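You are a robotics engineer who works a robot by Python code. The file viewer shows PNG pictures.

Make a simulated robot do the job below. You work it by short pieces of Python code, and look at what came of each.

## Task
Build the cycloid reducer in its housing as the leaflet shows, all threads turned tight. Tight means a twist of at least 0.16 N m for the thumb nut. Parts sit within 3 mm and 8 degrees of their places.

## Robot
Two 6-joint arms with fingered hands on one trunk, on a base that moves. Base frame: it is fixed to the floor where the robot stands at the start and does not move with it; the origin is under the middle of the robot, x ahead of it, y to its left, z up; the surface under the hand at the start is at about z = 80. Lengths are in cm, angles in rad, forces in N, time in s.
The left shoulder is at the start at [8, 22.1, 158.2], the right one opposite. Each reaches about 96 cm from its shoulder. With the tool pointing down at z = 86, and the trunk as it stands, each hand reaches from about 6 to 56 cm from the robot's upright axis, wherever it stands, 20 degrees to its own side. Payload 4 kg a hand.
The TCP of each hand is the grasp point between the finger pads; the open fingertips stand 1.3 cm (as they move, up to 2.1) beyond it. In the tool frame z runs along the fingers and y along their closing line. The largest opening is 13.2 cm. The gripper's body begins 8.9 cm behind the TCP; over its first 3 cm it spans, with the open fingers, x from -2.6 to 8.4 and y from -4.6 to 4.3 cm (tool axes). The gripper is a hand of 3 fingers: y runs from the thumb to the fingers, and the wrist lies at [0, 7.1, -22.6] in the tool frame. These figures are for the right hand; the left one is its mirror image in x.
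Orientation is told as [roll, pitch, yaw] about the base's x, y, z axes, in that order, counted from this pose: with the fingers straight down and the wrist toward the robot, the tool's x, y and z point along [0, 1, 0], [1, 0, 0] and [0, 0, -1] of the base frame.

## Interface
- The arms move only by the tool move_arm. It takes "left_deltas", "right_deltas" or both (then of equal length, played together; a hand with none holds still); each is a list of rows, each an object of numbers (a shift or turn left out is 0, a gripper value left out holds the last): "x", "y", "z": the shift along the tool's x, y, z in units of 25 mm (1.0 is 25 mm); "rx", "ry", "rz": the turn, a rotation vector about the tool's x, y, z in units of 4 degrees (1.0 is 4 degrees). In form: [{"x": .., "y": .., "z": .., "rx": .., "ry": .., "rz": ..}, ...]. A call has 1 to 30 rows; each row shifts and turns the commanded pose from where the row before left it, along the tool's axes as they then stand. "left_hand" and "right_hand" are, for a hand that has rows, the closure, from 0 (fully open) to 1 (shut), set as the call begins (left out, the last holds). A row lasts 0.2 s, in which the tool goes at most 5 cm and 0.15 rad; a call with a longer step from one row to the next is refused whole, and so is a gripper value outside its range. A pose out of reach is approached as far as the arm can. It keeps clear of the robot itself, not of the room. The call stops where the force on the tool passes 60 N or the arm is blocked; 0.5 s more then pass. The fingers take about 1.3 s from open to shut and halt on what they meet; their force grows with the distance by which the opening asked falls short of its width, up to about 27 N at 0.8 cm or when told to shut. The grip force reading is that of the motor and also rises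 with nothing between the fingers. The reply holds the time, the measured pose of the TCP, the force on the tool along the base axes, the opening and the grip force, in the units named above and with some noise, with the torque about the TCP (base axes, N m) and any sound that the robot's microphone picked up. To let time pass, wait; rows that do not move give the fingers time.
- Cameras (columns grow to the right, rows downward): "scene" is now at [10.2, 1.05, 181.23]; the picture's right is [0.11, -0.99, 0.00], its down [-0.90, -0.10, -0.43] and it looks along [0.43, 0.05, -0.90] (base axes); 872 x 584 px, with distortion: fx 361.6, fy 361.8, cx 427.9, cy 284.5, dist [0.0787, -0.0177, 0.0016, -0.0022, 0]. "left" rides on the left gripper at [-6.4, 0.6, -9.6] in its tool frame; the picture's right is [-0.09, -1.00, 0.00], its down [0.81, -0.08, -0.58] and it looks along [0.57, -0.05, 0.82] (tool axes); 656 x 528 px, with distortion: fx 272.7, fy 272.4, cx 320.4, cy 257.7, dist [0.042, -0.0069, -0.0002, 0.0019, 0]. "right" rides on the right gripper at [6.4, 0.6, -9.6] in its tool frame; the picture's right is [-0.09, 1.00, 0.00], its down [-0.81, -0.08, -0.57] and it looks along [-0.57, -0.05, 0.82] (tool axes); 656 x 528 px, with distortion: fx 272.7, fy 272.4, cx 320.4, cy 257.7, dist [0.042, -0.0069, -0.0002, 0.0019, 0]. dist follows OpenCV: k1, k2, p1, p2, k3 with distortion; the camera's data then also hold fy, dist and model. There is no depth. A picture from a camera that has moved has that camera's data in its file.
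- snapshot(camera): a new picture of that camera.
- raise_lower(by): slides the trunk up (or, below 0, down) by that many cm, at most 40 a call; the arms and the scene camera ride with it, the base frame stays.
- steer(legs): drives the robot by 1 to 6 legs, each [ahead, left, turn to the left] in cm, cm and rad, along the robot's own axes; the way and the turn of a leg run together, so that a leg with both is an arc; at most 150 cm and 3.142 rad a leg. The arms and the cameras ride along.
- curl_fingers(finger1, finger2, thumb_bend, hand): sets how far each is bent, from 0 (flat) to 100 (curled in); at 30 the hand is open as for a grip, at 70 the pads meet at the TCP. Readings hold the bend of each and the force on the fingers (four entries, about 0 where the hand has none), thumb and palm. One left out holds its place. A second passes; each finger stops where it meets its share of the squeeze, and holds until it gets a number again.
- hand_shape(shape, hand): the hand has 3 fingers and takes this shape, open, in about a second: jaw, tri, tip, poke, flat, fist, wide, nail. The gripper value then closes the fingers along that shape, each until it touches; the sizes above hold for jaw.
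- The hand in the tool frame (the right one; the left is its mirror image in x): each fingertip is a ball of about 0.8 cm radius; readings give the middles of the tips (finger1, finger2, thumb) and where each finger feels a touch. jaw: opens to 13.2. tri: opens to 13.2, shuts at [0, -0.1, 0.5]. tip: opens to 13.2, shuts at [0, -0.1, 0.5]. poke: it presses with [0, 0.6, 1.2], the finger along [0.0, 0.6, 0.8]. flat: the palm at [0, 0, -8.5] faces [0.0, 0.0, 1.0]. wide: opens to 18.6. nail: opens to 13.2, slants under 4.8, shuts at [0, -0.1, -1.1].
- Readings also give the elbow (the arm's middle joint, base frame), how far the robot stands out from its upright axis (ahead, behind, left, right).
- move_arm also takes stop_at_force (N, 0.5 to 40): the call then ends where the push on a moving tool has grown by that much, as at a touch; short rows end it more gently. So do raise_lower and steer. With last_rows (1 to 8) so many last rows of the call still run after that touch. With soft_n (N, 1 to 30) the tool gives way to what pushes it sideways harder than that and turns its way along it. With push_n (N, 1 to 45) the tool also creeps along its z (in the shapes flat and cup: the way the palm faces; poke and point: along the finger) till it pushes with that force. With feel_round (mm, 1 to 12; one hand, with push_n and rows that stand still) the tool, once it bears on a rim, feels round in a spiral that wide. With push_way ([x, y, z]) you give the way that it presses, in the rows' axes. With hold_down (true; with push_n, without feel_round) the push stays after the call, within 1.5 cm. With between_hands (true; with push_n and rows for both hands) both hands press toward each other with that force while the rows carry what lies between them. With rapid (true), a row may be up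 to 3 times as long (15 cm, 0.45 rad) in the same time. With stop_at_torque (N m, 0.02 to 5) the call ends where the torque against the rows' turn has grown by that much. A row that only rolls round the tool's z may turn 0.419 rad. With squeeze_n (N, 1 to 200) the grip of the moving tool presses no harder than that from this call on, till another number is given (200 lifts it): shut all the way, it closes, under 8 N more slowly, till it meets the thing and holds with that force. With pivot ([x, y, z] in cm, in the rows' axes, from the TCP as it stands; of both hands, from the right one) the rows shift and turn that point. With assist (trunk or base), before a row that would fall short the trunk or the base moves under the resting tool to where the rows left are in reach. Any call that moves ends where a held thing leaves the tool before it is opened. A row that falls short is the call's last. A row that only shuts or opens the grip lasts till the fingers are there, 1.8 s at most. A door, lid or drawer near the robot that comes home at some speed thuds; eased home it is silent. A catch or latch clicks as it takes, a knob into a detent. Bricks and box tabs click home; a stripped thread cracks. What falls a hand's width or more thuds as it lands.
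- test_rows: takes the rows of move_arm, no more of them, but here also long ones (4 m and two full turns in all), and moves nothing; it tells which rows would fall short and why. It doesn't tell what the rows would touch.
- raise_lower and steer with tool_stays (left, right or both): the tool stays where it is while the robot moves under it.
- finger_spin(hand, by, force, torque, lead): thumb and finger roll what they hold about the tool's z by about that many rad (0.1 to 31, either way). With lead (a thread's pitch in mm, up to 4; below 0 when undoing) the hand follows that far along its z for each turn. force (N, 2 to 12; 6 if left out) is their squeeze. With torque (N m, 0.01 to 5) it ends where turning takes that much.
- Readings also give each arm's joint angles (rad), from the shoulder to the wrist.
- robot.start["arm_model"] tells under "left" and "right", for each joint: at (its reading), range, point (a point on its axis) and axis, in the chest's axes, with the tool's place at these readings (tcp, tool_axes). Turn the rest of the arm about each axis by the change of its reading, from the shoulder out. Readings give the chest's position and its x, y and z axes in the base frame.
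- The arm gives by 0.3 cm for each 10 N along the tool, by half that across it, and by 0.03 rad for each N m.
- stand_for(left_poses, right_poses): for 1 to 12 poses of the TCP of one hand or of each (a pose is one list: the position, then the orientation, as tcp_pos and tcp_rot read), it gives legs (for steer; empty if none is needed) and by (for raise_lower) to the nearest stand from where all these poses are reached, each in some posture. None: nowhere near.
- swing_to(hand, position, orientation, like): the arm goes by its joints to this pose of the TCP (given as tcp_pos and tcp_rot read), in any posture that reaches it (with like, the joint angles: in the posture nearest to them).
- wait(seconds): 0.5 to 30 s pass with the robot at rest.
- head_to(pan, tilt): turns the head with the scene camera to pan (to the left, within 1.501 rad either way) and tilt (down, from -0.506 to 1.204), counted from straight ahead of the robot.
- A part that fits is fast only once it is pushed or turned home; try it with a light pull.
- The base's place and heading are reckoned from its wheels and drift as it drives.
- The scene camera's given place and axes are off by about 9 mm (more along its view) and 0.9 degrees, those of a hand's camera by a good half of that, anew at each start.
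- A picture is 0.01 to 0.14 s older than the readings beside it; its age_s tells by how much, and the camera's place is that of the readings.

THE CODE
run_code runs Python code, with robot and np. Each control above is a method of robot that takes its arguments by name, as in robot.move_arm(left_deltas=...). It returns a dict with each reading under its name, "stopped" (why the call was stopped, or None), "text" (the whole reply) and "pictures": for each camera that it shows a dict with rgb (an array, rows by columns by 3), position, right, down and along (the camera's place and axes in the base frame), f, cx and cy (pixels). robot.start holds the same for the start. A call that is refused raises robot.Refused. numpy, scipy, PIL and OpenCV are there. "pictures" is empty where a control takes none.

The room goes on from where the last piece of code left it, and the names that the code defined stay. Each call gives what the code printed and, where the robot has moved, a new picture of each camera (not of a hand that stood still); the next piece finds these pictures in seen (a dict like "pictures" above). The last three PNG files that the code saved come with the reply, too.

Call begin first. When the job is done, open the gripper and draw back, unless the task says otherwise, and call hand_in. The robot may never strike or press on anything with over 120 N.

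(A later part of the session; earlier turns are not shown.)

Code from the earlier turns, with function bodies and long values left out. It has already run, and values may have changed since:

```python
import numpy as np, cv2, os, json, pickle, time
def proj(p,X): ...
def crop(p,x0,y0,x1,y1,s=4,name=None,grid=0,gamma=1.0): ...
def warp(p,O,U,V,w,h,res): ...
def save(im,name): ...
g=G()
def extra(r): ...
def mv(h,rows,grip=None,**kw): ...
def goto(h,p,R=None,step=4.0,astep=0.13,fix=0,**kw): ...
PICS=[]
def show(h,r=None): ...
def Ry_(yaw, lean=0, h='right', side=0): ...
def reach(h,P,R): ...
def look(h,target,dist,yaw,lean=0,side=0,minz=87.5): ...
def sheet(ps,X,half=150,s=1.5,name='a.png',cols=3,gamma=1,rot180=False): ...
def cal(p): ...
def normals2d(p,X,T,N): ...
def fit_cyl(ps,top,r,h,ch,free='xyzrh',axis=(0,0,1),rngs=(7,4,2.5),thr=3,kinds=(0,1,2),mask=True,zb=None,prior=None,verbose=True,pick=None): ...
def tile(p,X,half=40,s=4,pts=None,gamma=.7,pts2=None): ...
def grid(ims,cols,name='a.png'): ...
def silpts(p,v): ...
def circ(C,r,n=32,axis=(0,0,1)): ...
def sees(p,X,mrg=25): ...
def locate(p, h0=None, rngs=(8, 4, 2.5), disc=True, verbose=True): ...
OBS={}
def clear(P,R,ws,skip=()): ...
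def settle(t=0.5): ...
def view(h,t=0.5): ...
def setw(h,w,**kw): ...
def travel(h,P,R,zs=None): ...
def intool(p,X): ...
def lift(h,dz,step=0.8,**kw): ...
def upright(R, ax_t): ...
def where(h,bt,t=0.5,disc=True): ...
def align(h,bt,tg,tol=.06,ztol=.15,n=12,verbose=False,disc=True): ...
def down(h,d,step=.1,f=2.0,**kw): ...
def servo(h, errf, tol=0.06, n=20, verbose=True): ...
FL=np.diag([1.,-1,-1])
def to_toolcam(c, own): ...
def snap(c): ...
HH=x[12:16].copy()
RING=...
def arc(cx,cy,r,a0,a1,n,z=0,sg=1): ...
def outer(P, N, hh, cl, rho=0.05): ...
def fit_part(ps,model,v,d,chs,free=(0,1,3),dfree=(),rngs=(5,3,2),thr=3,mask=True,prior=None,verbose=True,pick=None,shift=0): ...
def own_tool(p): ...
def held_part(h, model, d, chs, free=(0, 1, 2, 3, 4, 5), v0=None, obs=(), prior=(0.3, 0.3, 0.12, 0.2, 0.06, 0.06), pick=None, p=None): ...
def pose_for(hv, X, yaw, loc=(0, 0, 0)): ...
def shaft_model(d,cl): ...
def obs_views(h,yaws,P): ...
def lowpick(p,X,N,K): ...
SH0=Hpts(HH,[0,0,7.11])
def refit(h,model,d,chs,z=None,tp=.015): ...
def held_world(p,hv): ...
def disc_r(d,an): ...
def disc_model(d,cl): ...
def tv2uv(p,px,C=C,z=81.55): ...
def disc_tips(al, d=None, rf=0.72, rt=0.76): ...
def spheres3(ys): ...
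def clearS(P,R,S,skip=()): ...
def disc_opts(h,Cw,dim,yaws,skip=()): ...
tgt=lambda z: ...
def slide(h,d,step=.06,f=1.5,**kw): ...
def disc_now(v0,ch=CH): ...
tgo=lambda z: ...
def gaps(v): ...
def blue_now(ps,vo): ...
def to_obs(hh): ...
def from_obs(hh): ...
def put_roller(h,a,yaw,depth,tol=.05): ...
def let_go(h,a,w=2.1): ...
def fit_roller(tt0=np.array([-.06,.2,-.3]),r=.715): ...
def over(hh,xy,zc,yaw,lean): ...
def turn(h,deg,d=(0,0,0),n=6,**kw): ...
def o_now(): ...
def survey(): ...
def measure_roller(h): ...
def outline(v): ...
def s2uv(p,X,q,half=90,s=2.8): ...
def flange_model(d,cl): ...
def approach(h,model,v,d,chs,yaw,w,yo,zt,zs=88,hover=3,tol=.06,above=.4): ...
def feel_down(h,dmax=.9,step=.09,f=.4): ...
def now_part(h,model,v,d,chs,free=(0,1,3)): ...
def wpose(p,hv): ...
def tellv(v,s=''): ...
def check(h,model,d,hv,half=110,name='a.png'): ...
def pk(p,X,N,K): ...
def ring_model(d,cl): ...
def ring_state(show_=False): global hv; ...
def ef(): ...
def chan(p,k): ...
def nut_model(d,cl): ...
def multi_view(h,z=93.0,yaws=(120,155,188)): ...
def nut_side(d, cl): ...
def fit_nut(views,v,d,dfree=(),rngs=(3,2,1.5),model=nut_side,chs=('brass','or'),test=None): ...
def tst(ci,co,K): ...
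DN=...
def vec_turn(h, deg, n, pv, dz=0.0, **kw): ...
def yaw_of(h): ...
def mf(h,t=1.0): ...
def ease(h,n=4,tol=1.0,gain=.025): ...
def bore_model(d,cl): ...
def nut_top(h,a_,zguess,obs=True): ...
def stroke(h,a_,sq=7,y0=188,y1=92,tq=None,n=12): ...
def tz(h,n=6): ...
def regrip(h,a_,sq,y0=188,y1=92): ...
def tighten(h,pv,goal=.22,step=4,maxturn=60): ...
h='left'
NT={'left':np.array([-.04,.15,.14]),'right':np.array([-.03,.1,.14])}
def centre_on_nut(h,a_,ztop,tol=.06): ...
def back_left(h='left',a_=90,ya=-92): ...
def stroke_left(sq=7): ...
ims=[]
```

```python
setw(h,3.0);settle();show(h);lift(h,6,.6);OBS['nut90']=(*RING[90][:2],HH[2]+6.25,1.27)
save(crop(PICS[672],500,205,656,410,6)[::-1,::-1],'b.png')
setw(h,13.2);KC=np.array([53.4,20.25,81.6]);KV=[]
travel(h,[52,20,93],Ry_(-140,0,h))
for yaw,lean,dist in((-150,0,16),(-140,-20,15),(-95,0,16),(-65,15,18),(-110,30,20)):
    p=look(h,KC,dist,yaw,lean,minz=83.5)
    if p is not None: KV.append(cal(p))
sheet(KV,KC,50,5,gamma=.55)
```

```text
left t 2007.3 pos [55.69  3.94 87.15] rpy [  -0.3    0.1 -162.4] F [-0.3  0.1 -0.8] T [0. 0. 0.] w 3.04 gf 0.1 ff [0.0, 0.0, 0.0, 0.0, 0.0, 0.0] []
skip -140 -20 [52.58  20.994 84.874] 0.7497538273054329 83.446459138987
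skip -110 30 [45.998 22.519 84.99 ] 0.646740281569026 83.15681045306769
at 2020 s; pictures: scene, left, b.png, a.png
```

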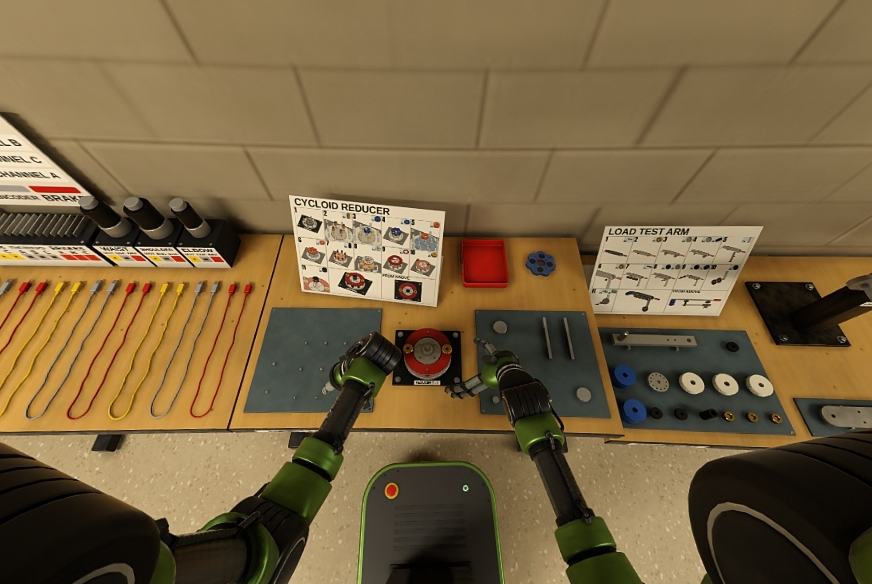

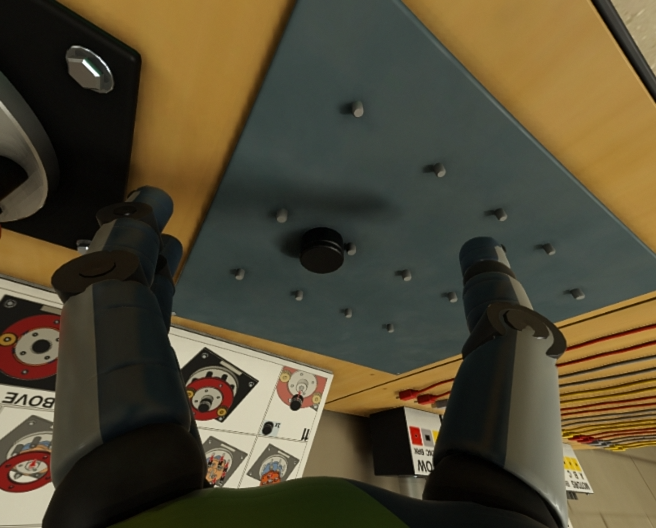

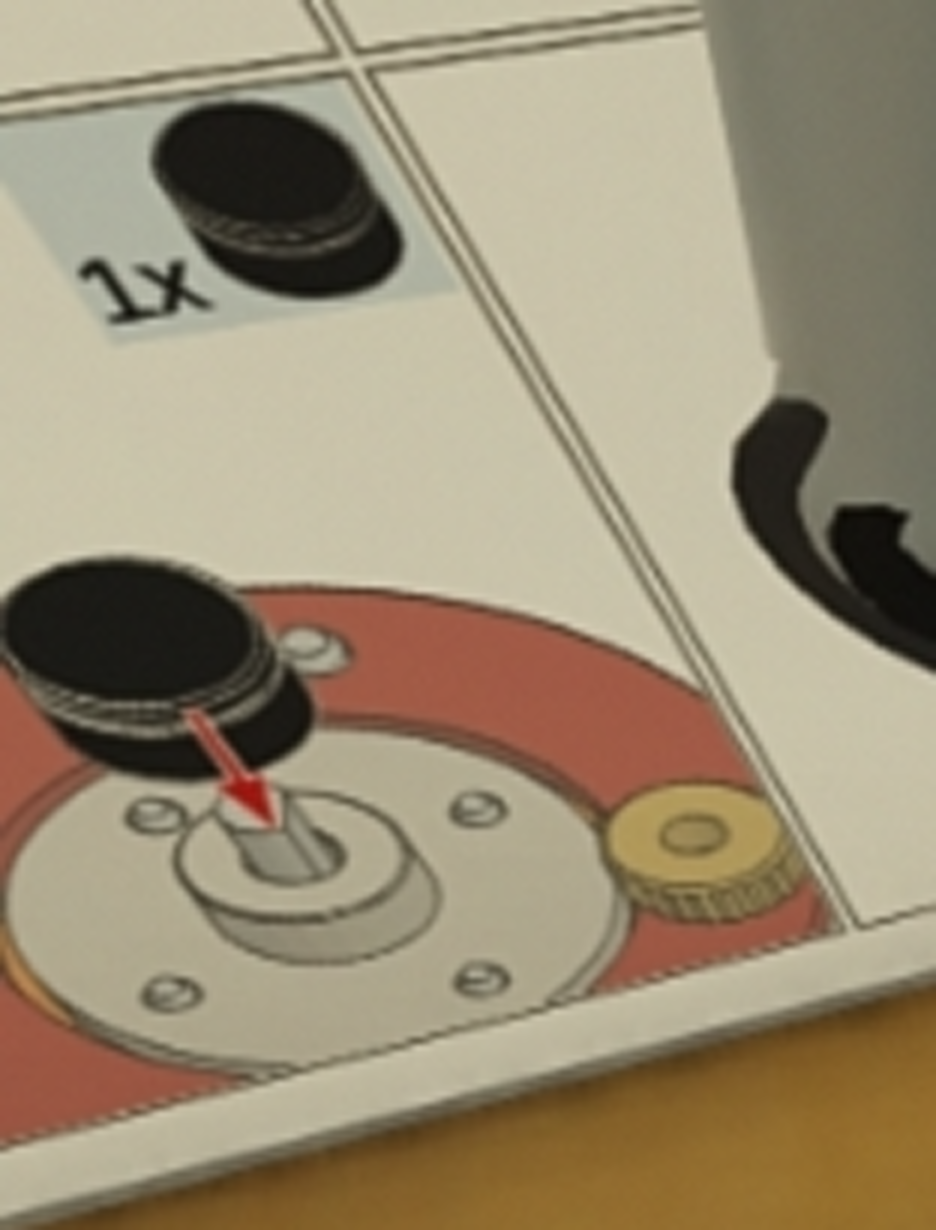

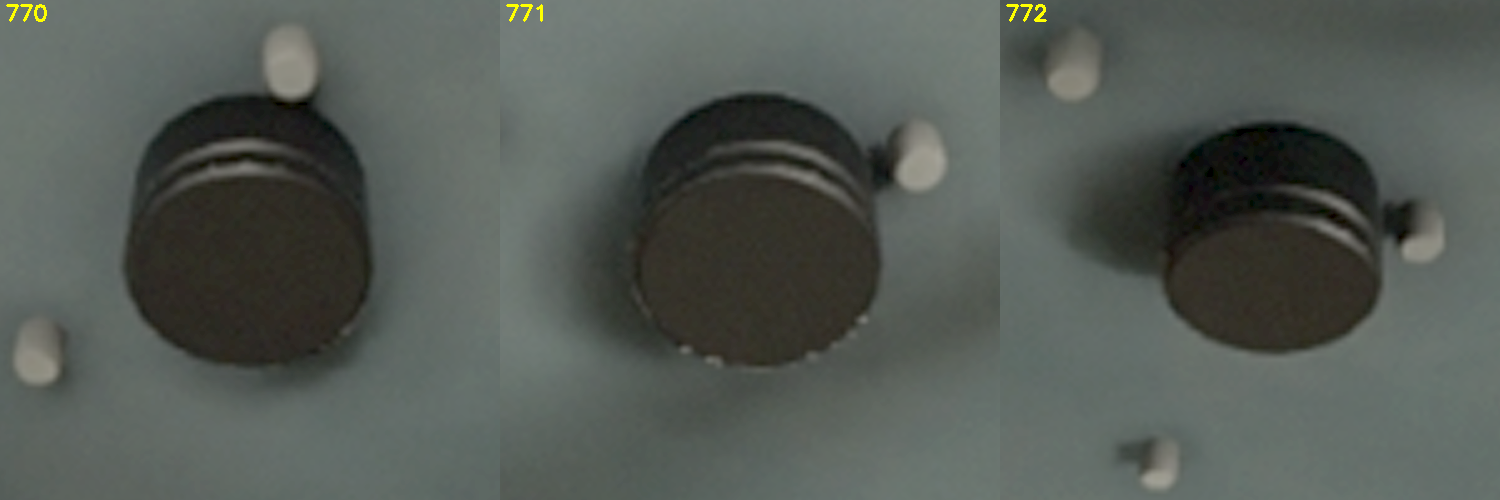

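```python
vk=fit_cyl(KV,np.array([53.45,20.25,82.28]),1.47,1.7,'black','xyzrh',rngs=(6,4,2))
def knob_model(d,cl):
    P,N=outer(*arc(0,0,d['r'],0,2*np.pi,60),d['h'],cl);return P,N,np.zeros(60)
DK=dict(r=vk[3],h=vk[4]);CK=['black'];VK=np.r_[vk[:3],0,0,0];OBS.pop('knob',None)
for y in(-130,-140,-150,-160):
    R=Ry_(y,0,h);P=VK[:3]-R[:,1]*.12;print(y,clear(P,R,[2.3,3.8]),round(reach(h,P,R),2))
g.half=60
v=approach(h,knob_model,VK,DK,CK,-150,3.8,.13,VK[2]-.03,zs=88,hover=3,tol=.06,above=0)
v=now_part(h,knob_model,v,DK,CK,(0,1,2))
r=mv(h,[{}],1.0,squeeze_n=8);r=settle();show(h);print(r[h+'_fingertips'],r.get(h+'_touch'))
lift(h,3,.4);r=settle();show(h);hv=held_part(h,knob_model,DK,CK,free=(0,1,2,4,5))
grid([cv2.resize(i,(400,400)) for i in g.ims],len(g.ims))
```

```text
top [53.275 20.381 82.248] r 1.496 h 1.65 zb 80.60 tilt [0. 0.] [(59, 0.27), (49, 0.71), (46, 1.1)]
-130 (0.01, 'peg3') 0.98
-140 (0.19, 'peg3') 1.02
-150 (0.57, 'peg3') 0.86
-160 (0.88, 'peg4') 0.61
pos [53.218 20.365 82.248] yaw 8.4 tilt [0. 0.] {} [(56, 0.21)]
in tool [ 0.008  0.128 -0.099] yaw 9.4 tilt [0. 0.] [(56, 0.22)]
left t 2034.6 pos [53.34 20.4  82.15] rpy [  -0.1    0.1 -149.9] F [0.4 0.3 0.4] T [-0.02  0.04  0.  ] w 2.24 gf 5.8 ff [3.2, 2.2, 0.1, 0.1, 5.5, 0.0] []
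[[-1.26, 2.03, 0.45], [1.19, 1.98, 0.51], [-0.04, -2.08, 0.4]] [[-0.87, 1.56, 0.46], [0.83, 1.5, 0.51], [0.13, -1.26, 0.45]]
left t 2037.1 pos [53.48 20.37 85.25] rpy [  -0.1    0.1 -149.9] F [ 0.2 -0.5 -0.8] T [-0.01 -0.01  0.  ] w 2.33 gf 6.0 ff [3.3, 2.1, 0.0, 0.0, 5.5, 0.0] []
pos [ 0.035 -0.209  0.109] yaw 69.4 tilt [-1.249 -1.951] {} [(41, 0.13)]
at 2038 s; pictures: scene, left, a.png
```

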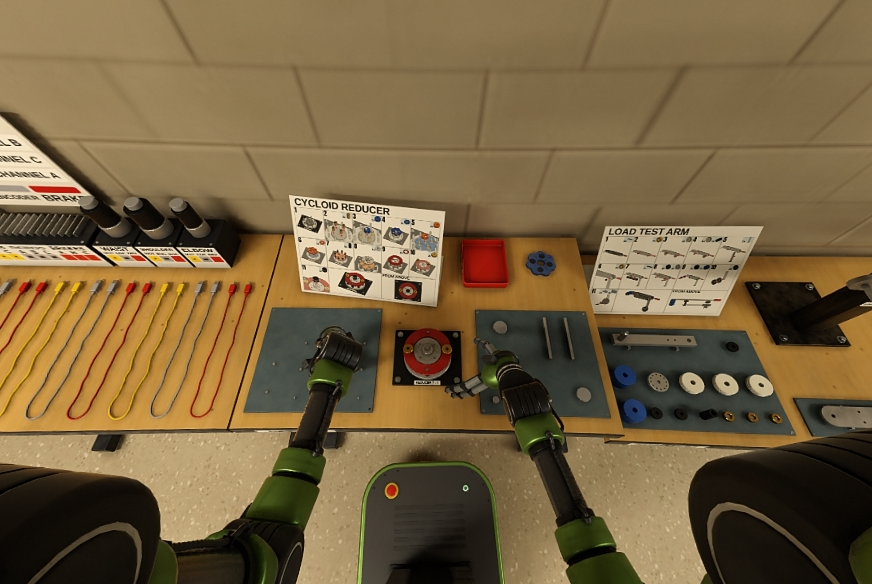

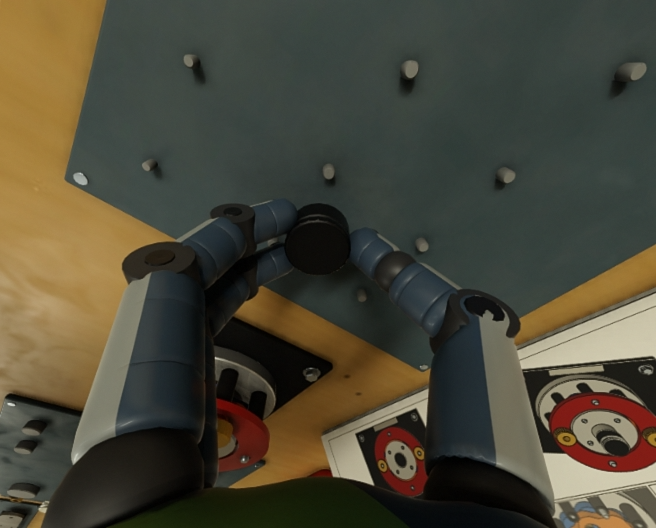

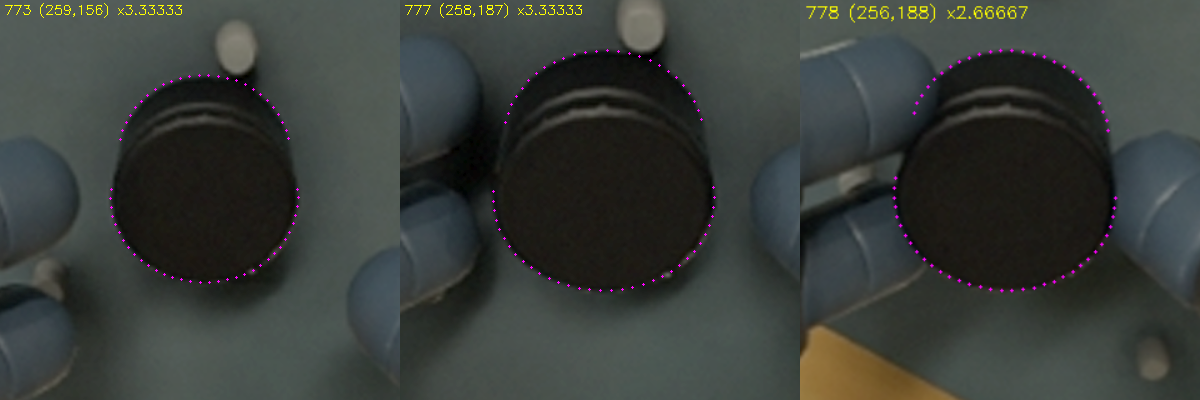

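```python
b=cal(snap('right'));cp=b['position'];print(cp,b['along'])
best=[]
for yaw in range(-185,-100,10):
  for lean in (30,40,50,60,70):
    R=Ry_(yaw,lean,h)
    for az in (50,65,80,95):
      for el in (5,15,25):
        for D in (14,):
            u=np.array([np.cos(np.radians(az))*np.cos(np.radians(el)),np.sin(np.radians(az))*np.cos(np.radians(el)),np.sin(np.radians(el))])
            X=cp+u*D;ang=np.degrees(np.arccos(-u@R[:,2]))
            if ang>32 or not sees(b,X,45): continue
            P=X-R[:,2]*1.55;m=reach(h,P,R)
            if m>.15: best.append((round(ang),yaw,lean,az,el,np.round(P,1),round(m,2),np.round(proj(b,X))))
best.sort(key=lambda t:t[0])
for t in best[:12]: print(t)
```

```text
[ 43.968 -19.017  92.475] [ 0.526  0.81  -0.259]
(27, -165, 60, 80, 15, array([46. , -4.4, 96.9]), 0.68, array([466., 417.]))
(28, -175, 50, 80, 15, array([46.2, -4.5, 97.1]), 0.4, array([466., 417.]))
at 2038 s; pictures: none, as the robot has not moved
```

```python
best=[]
for yaw in range(-185,-130,10):
  for lean in (40,50,60):
    R=Ry_(yaw,lean,h)
    for az in (60,68,76):
      for el in (10,16,22):
        for D in (15,):
            u=np.array([np.cos(np.radians(az))*np.cos(np.radians(el)),np.sin(np.radians(az))*np.cos(np.radians(el)),np.sin(np.radians(el))])
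            X=cp+u*D;ang=np.degrees(np.arccos(-u@R[:,2]))
            if ang>42 or not sees(b,X,45): continue
            P=X-R[:,2]*1.55;m=reach(h,P,R)
            if m>.15: best.append((round(ang),yaw,lean,az,el,np.round(P,1),round(m,2),np.round(proj(b,X))))
best.sort(key=lambda t:t[0])
for t in best[:8]: print(t)
ang,yaw,lean,az,el,P,m,_=best[0];R=Ry_(yaw,lean,h)
travel(h,[51,10,99],Ry_(-160,20,h),99);goto(h,P-R[:,2]*5,R,step=2.5,astep=.1);goto(h,P,R,step=1.2);settle();show(h)
a=cal(snap(h));b=cal(snap('right'));a['fromarm']=lambda X:np.array(X);q=to_toolcam(b,a);q['fm']=np.zeros((528,656),np.uint8)
Bk=hv[:3]-[0,0,DK['h']]
grid([tile(q,Bk,45,8,gamma=.45),tile(q,Bk,45,8,pts=circ(Bk,1.47),pts2=np.array([Bk+[1.2,0,0],Bk+[0,.8,0],Bk+[0,1.2,0]]),gamma=.7)],2)
```

```text
(24, -175, 50, 76, 22, array([47.2, -4.3, 99.1]), 0.41, array([449., 470.]))
(27, -165, 60, 76, 22, array([47. , -4.2, 98.9]), 0.68, array([449., 470.]))
(29, -185, 40, 76, 22, array([47.4, -4.5, 99.3]), 0.29, array([449., 470.]))
(29, -175, 50, 68, 22, array([49.1, -4.9, 99.1]), 0.41, array([399., 466.]))
(29, -175, 50, 76, 16, array([47.4, -3.8, 97.6]), 0.32, array([441., 423.]))
(30, -165, 50, 76, 22, array([47. , -4.4, 99.1]), 0.65, array([449., 470.]))
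(30, -165, 60, 76, 16, array([47.1, -3.7, 97.4]), 0.45, array([441., 423.]))
(31, -185, 40, 68, 22, array([49.3, -5.1, 99.3]), 0.29, array([399., 466.]))
left t 2045.5 pos [47.05 -4.32 99.17] rpy [  50.    -0.2 -175.3] F [-0.1  0.6 -0.7] T [-0.01 -0.03 -0.04] w 2.23 gf 5.7 ff [3.1, 2.5, 0.0, 0.0, 4.7, 0.0] []
at 2045 s; pictures: scene, left, a.png
```

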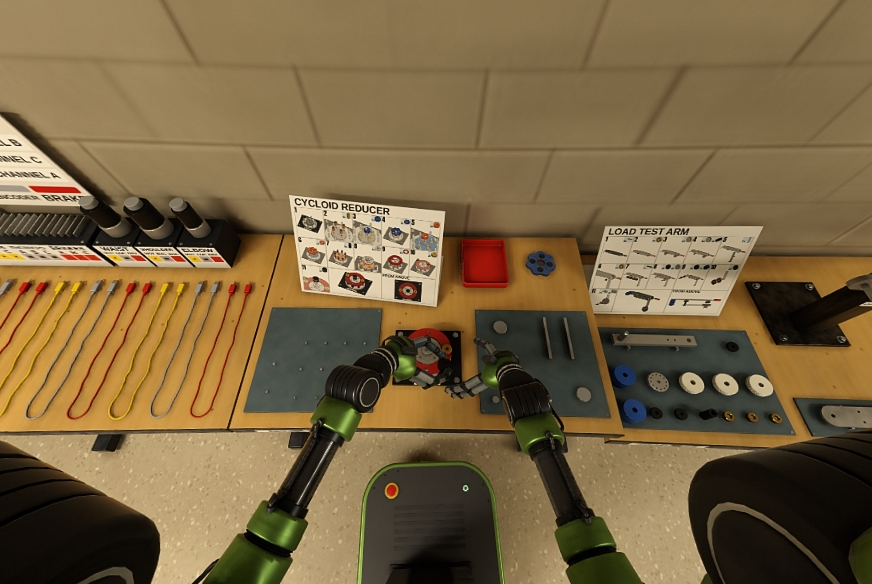

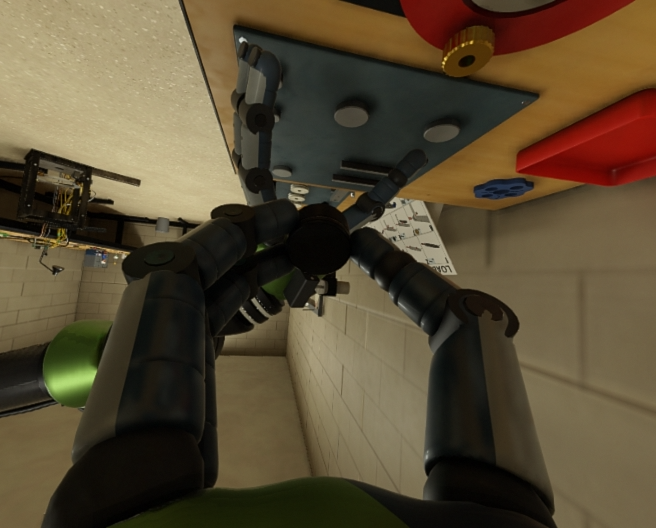

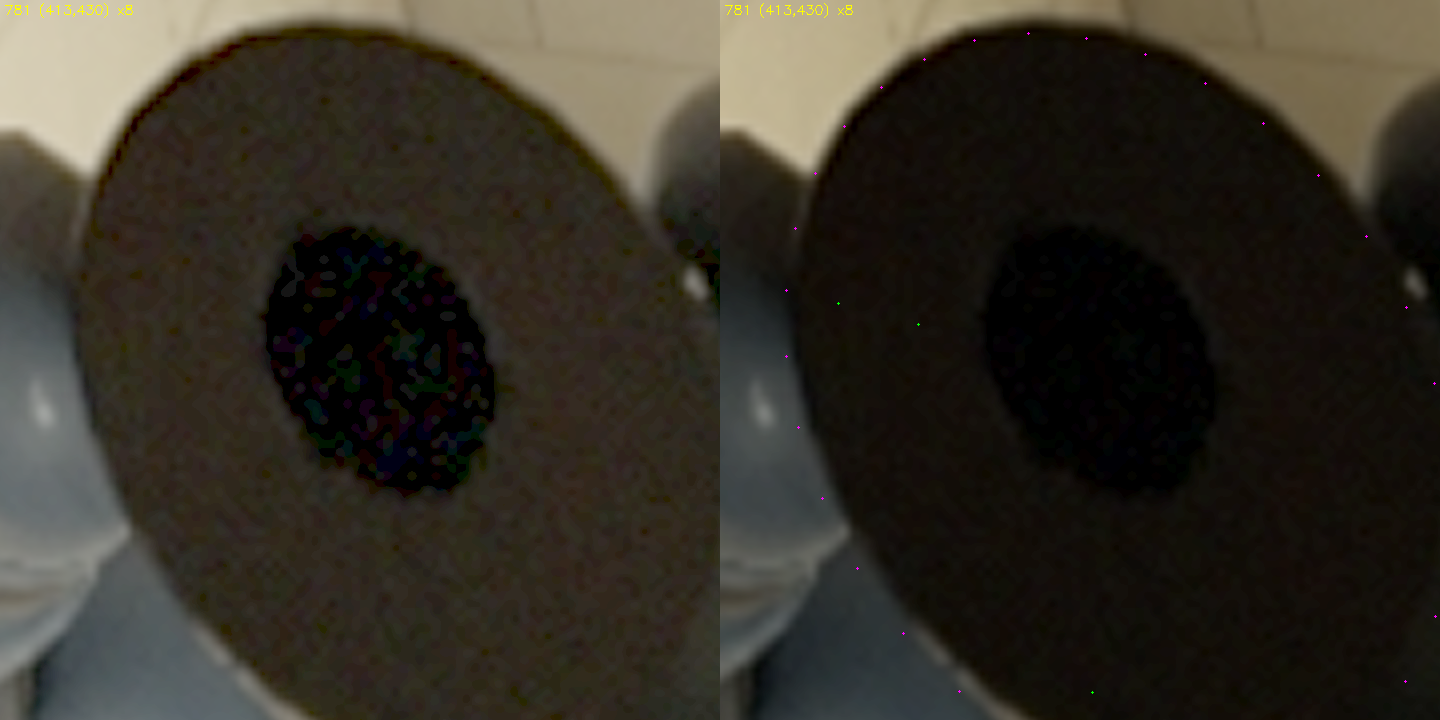

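```python
acc=[]
for k in range(5):
    settle();acc.append(snap('right')['rgb'].astype(float))
q2=dict(q,rgb=np.mean(acc,0).astype(np.float32))
im=warp(q2,Bk+[-1.8,-1.8,0],[1,0,0],[0,1,0],3.6,3.6,200);gr=im.mean(2)
out=np.clip(gr*22,0,255).astype(np.uint8)
m=(gr<np.median(gr[300:420,520:560])*.5).astype(np.uint8);n,lab=cv2.connectedComponents(m);mm=(lab==lab[360,360]).astype(np.uint8)
c=max(cv2.findContours(mm,cv2.RETR_EXTERNAL,cv2.CHAIN_APPROX_NONE)[0],key=len)[:,0];el=cv2.fitEllipse(c.astype(np.float32));print(np.array(el[0])/200-1.8,np.array(el[1])/400)
d=c-np.array(el[0]);an_=np.degrees(np.arctan2(d[:,1],d[:,0]))%360;rr=np.hypot(*d.T)/200
print([round(float(rr[(an_>=k)&(an_<k+15)].mean()),2) for k in range(0,360,15)])
save(np.dstack([out]*3),'a.png')
```

```text
[-0.061 -0.052] [0.52  0.546]
[0.53, 0.53, 0.53, 0.5, 0.52, 0.53, 0.53, 0.53, 0.54, 0.55, 0.55, 0.54, 0.54, 0.53, 0.52, 0.51, 0.51, 0.52, 0.55, 0.54, 0.54, 0.54, 0.53, 0.54]
at 2048 s; pictures: scene, a.png
```

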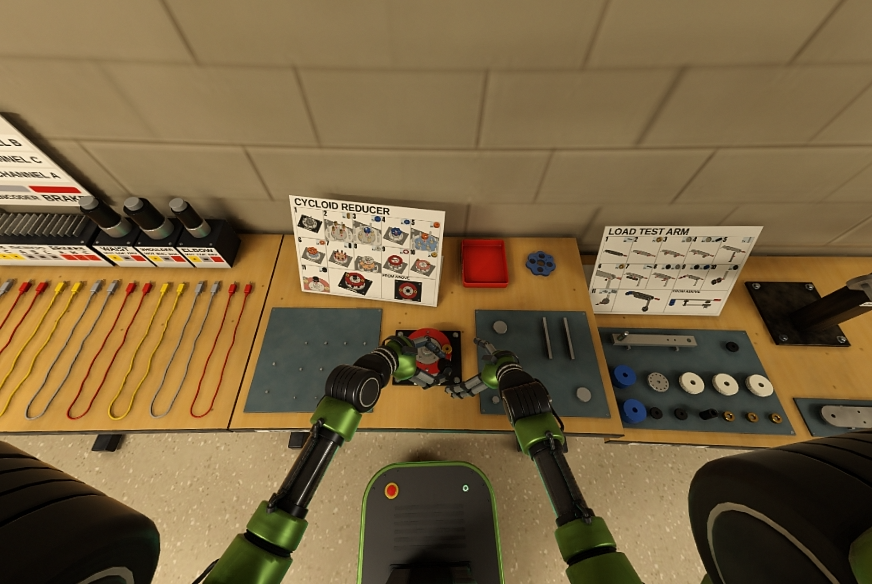

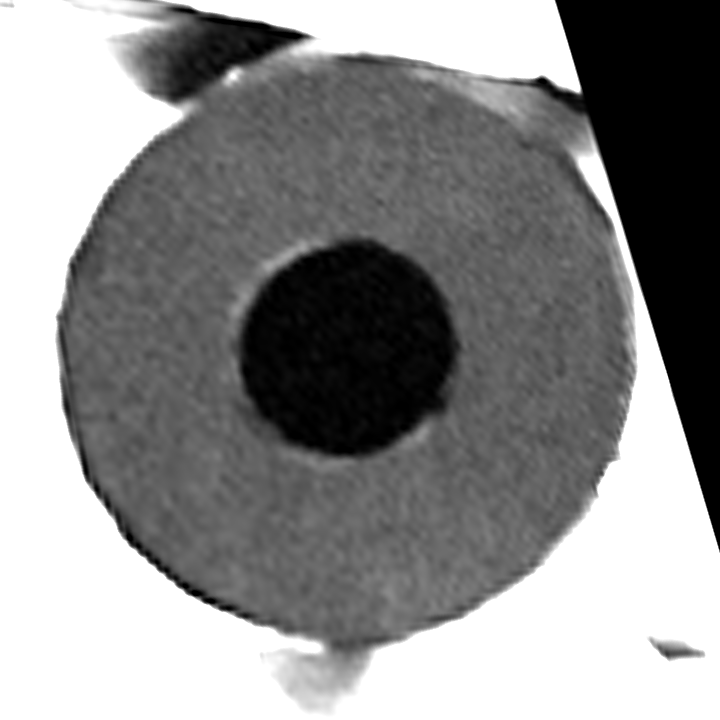

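```python
goto(h,P-R[:,2]*5,R,step=1.5);goto(h,[51,8,98],Ry_(-160,15,h),step=2.5,astep=.1)
own,ps=multi_view(h,z=93.3)
g.tt=FL@hv[:3];a=own[-1];im=a['rgb'].astype(float);a['ch_blk']=-(np.maximum(im.max(2),45)+1.5*(im.max(2)-im.min(2)))
def fit_knob(tt0,free='xyzab',r=1.47,hh=1.67):
    a,ps=g.mh;S0=FL@tt0;a['ch_x']=chan(a,'blk')
    for b in ps: b['ch_x']=chan(b,'black')
    def pick(p,P,N,Kd):
        if p is a: return (np.abs(N[:,1])<.55)|((Kd==0)&(np.abs(N[:,1])<.9))|(Kd==2)&(N[:,1]>.8)&(P[:,2]<-1.0)
        im=p['rgb'].astype(float).mean(2);uv,n=normals2d(p,P,np.cross([0,0,1.],N)*(Kd!=2)[:,None]+np.outer(Kd==2,[0,0,1.]),N)
        f=lambda q:im[q[:,1].round().astype(int).clip(0,527),q[:,0].round().astype(int).clip(0,655)]
        return (f(uv-2.5*n)<28)&(f(uv+2.5*n)>75)
    pr={'x':.2,'y':.3,'z':.2,'a':.05,'b':.05,'r':.05,'h':.1}
    v=fit_cyl([a]+ps,S0,r,hh,'x',free,rngs=(4,3,2),mask=False,pick=pick,prior=[pr[c] for c in free])
    d=np.array([v[5],v[6],1]);d/=np.linalg.norm(d);g.tt=FL@v[:3];g.bt=FL@(v[:3]-d*v[4]);print('top',g.tt,'bottom',g.bt)
    grid([tile(a,v[:3],49,4,silpts(a,v))]+[tile(b,v[:3]-[0,0,.9],35,5.6,silpts(b,v))[::-1,::-1] for b in ps],4);return v
vk=fit_knob(g.tt,'xyzabrh')
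```

```text
91 [ 0.018 -0.044  0.055] 59
86 [-0.011 -0.004 -0.013] 62
66 [ 0.021 -0.002  0.054] 61
top [ 0.045 -0.172  0.155] r 1.488 h 1.66 zb -1.50 tilt [ 0.895 -0.286] [(23, 0.13), (14, 0.09), (15, 0.2), (15, 0.12)]
top [ 0.045  0.172 -0.155] bottom [0.019 0.164 1.501]
at 2060 s; pictures: scene, left, a.png
```

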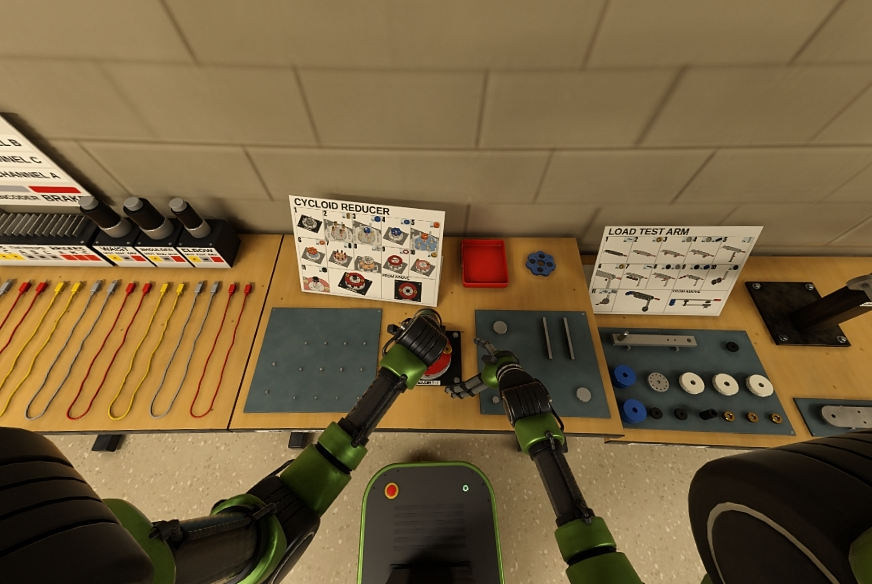

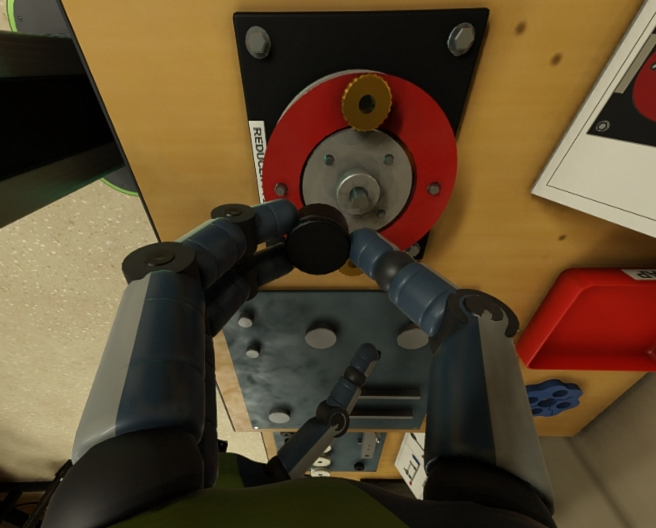

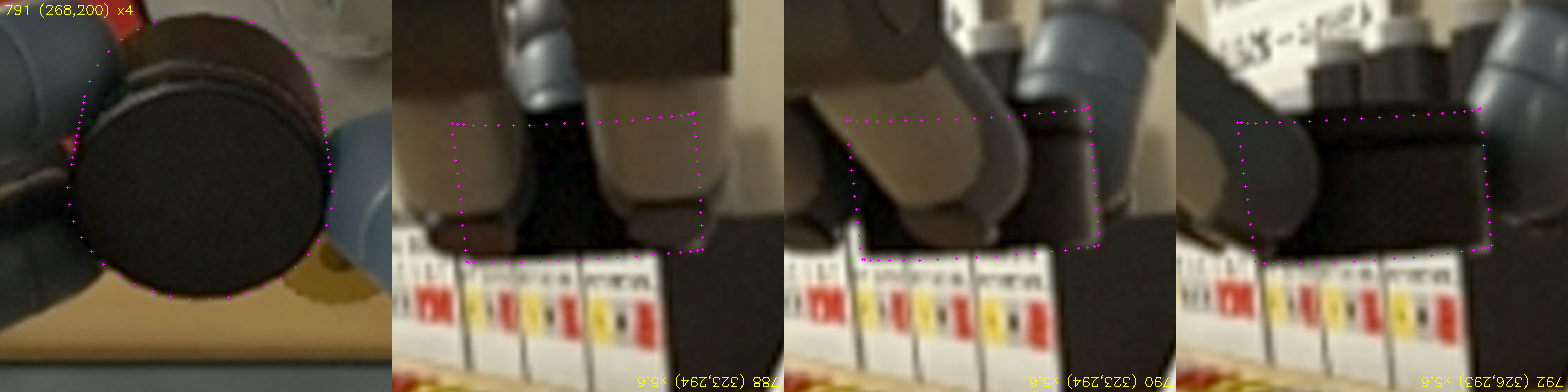

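```python
tt,bt=g.tt,g.bt;tg=SH0;R=upright(Ry_(-150,0,h),bt-tt)
print(clear(np.r_[SH0[:2],HH[2]+5.85]-R@bt,R,[2.3,3.8],['shaft','hub']))
travel(h,tg+[0,0,2.5]-R@bt,R);goto(h,tg+[0,0,.5]-R@bt,R,step=.5,stop_at_force=3.5)
align(h,bt,tg+[0,0,.3],.03,n=25,disc=False)
r=down(h,1.7,.06,3.0);F,T=mf(h);B=where(h,bt,disc=False);print('bottom',B-tg,'above plate %.2f'%(B[2]-HH[2]),F);show(h);print(extra(r))
b=locate(snap('right'),rngs=(5,3,2),verbose=False);a=g.last
grid([tile(a,B+[0,0,1.6],70,5),tile(b,B,50,7,pts=circ(B,1.47,24))[::-1,::-1]],2)
```

```text
(1.2, 'o45')
aligned [ 0.017 -0.014  0.054] edges 70 rms 0.08
bottom [ 0.021  0.006 -1.279] above plate 5.83 [-0.266 -1.135  3.6  ]
left t 2073.5 pos [55.41 -1.19 88.25] rpy [   1.    -0.1 -149.7] F [-0.1 -0.4  3. ] T [0.02 0.04 0.01] w 2.37 gf 7.8 ff [4.3, 4.4, 0.0, 0.0, 7.6, 0.0] []
["left joints allow a turn about the tool's z of: [0.873, -5.061]"]
at 2074 s; pictures: scene, left, a.png
```

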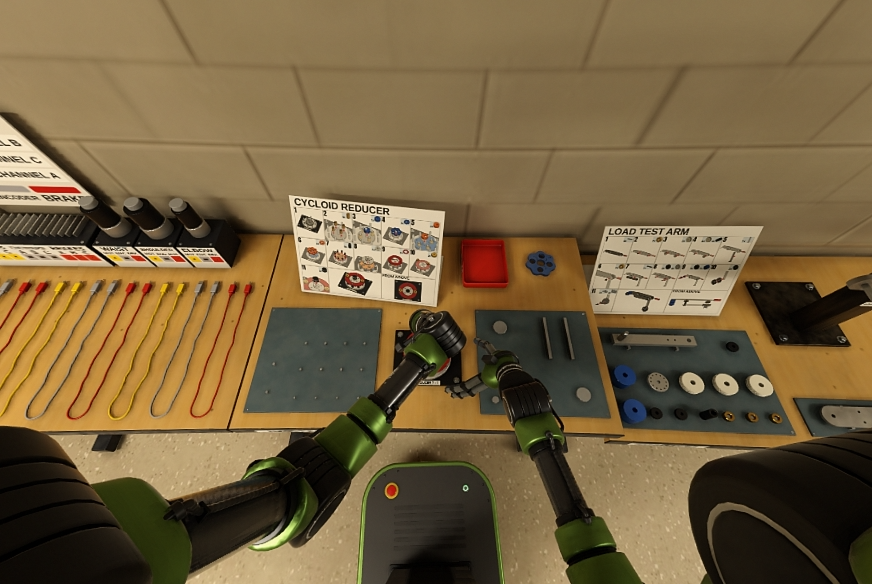

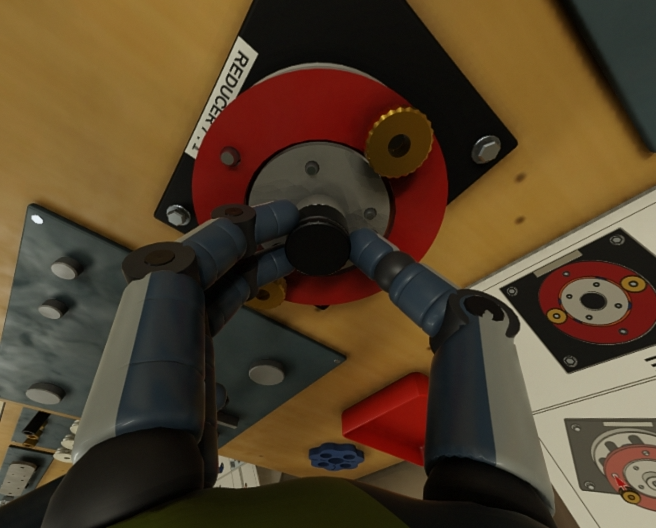

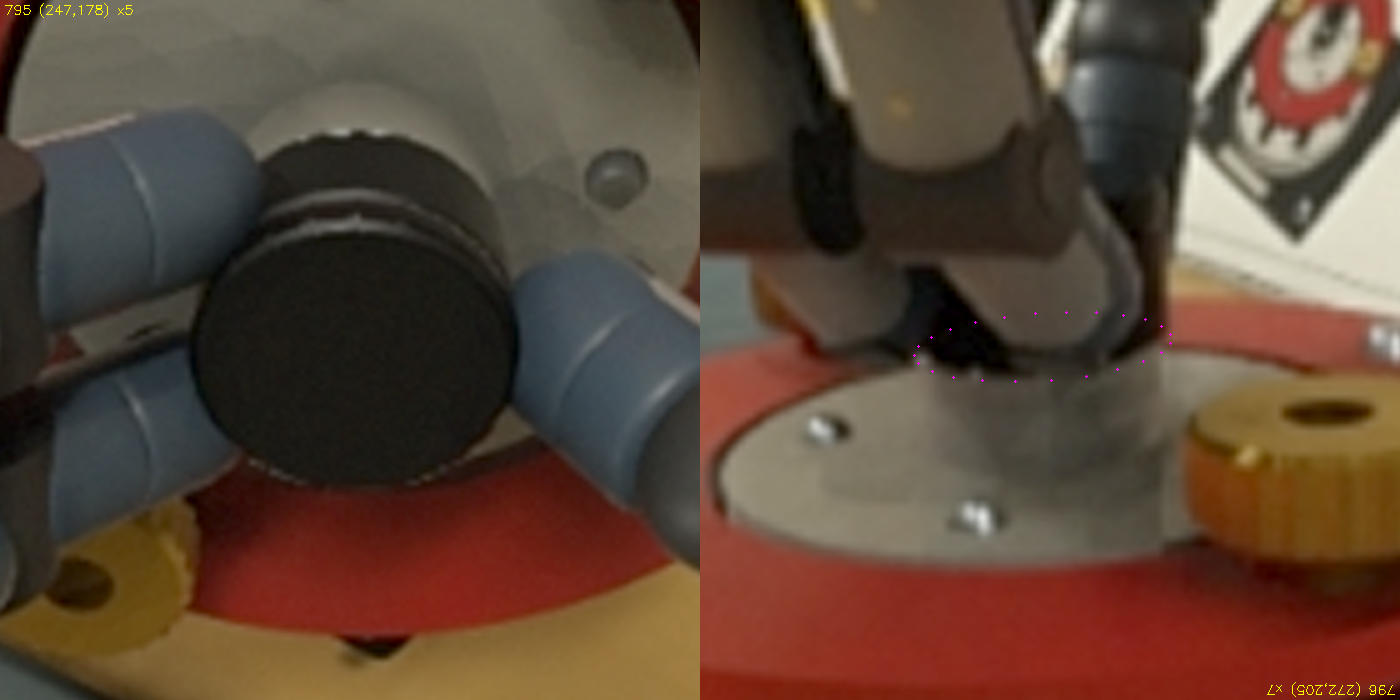

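```python
mv(h,[{}],1.0,squeeze_n=16);ease(h,2,1.5)
r=mv(h,[{}]*10,push_n=12);print(extra(r));F,T=mf(h);B=where(h,bt,disc=False);print('pushed',F,'bottom above plate %.2f'%(B[2]-HH[2]))
def knob_z():
    b=locate(snap('right'),rngs=(5,3,2),verbose=False);return tile(b,np.r_[SH0[:2],HH[2]+5.9],35,7,pts=circ(np.r_[SH0[:2],HH[2]+5.83],1.47,24))[::-1,::-1]
ims=[knob_z()]
for k in range(8):
    lift(h,.09,.09);F,T=mf(h);B=where(h,bt,disc=False);print('lift',k,F,'%.2f'%(B[2]-HH[2]),[e for e in extra(g.st) if 'joints allow' not in e])
    if F[2]<-2.5 or B[2]-HH[2]>6.05: break
ims.append(knob_z());grid(ims,2)
```

```text
eased [-0.423 -0.975  2.4  ] [0.013 0.025 0.   ]
["left joints allow a turn about the tool's z of: [0.873, -5.061]", 'heard: snap']
pushed [-2.195  1.607 12.5  ] bottom above plate 5.72
lift 0 [-1.798  0.369  9.2  ] 5.71 []
lift 1 [-0.998  1.15   7.8  ] 5.72 []
lift 2 [-1.234 -0.08   6.4  ] 5.75 []
lift 3 [-0.636 -0.309  4.2  ] 5.77 []
lift 4 [-0.324 -0.629  3.8  ] 5.79 []
lift 5 [-0.263 -0.819  2.8  ] 5.86 []
lift 6 [ 0.111 -1.33   2.   ] 5.86 []
lift 7 [-0.91  -2.077 -0.8  ] 5.89 []
at 2095 s; pictures: scene, a.png
```

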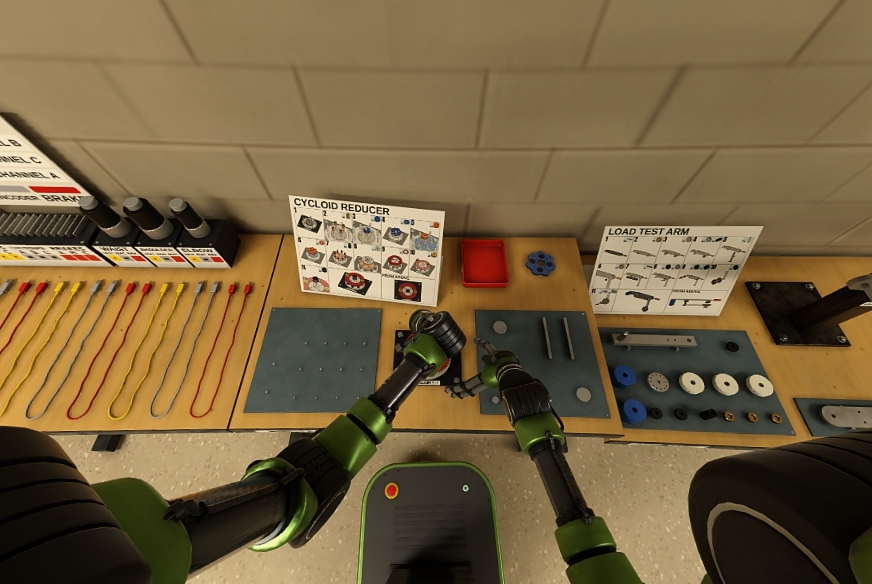

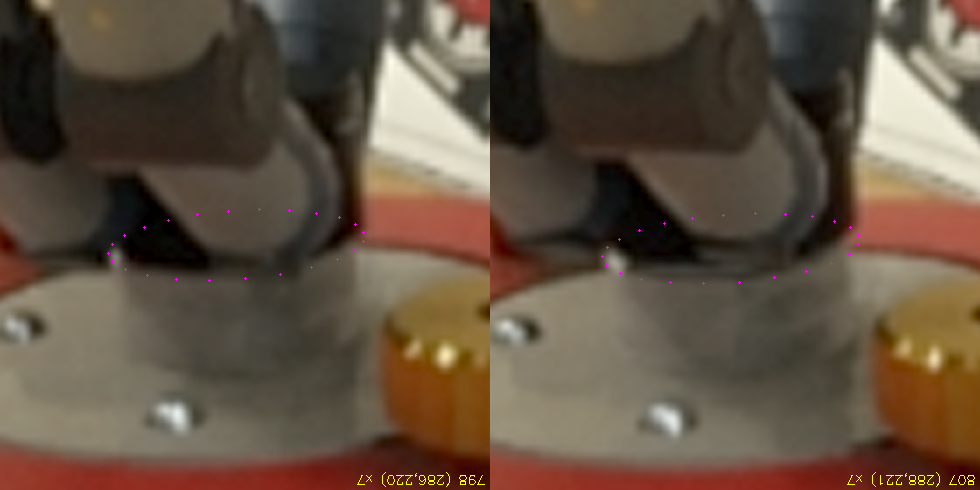

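```python
for k in range(4):
    lift(h,.06,.06);F,T=mf(h);B=where(h,bt,disc=False);print('lift',k,F,'%.2f'%(B[2]-HH[2]),[e for e in extra(g.st) if 'joints allow' not in e])
    if F[2]<-2.5 or B[2]-HH[2]>6.1: break
held=F[2]<-2.0
if held:
    down(h,.1,.05,0);setw(h,4.0);r=settle();show(h);lift(h,5.5,.7);to_obs('left');settle()
    a=locate(snap('left'),rngs=(5,3,2),verbose=False);b=locate(snap('right'),rngs=(5,3,2),verbose=False)
    C=HH[:3]+[0,0,4.3];grid([tile(a,C,95,4.2)[::-1,::-1],tile(b,C,95,4.2)[::-1,::-1]],2)
```

```text
lift 0 [-1.695 -1.593 -0.1  ] 5.89 []
lift 1 [-0.975 -2.202 -4.1  ] 5.92 []
left t 2101.3 pos [55.59 -1.13 88.23] rpy [   1.    -0.2 -149.6] F [ 0.  -0.1 -0.4] T [-0.   -0.02  0.02] w 4.1 gf 0.0 ff [0.0, 0.0, 0.0, 0.0, 0.0, 0.1] []
at 2109 s; pictures: scene, left, a.png
```

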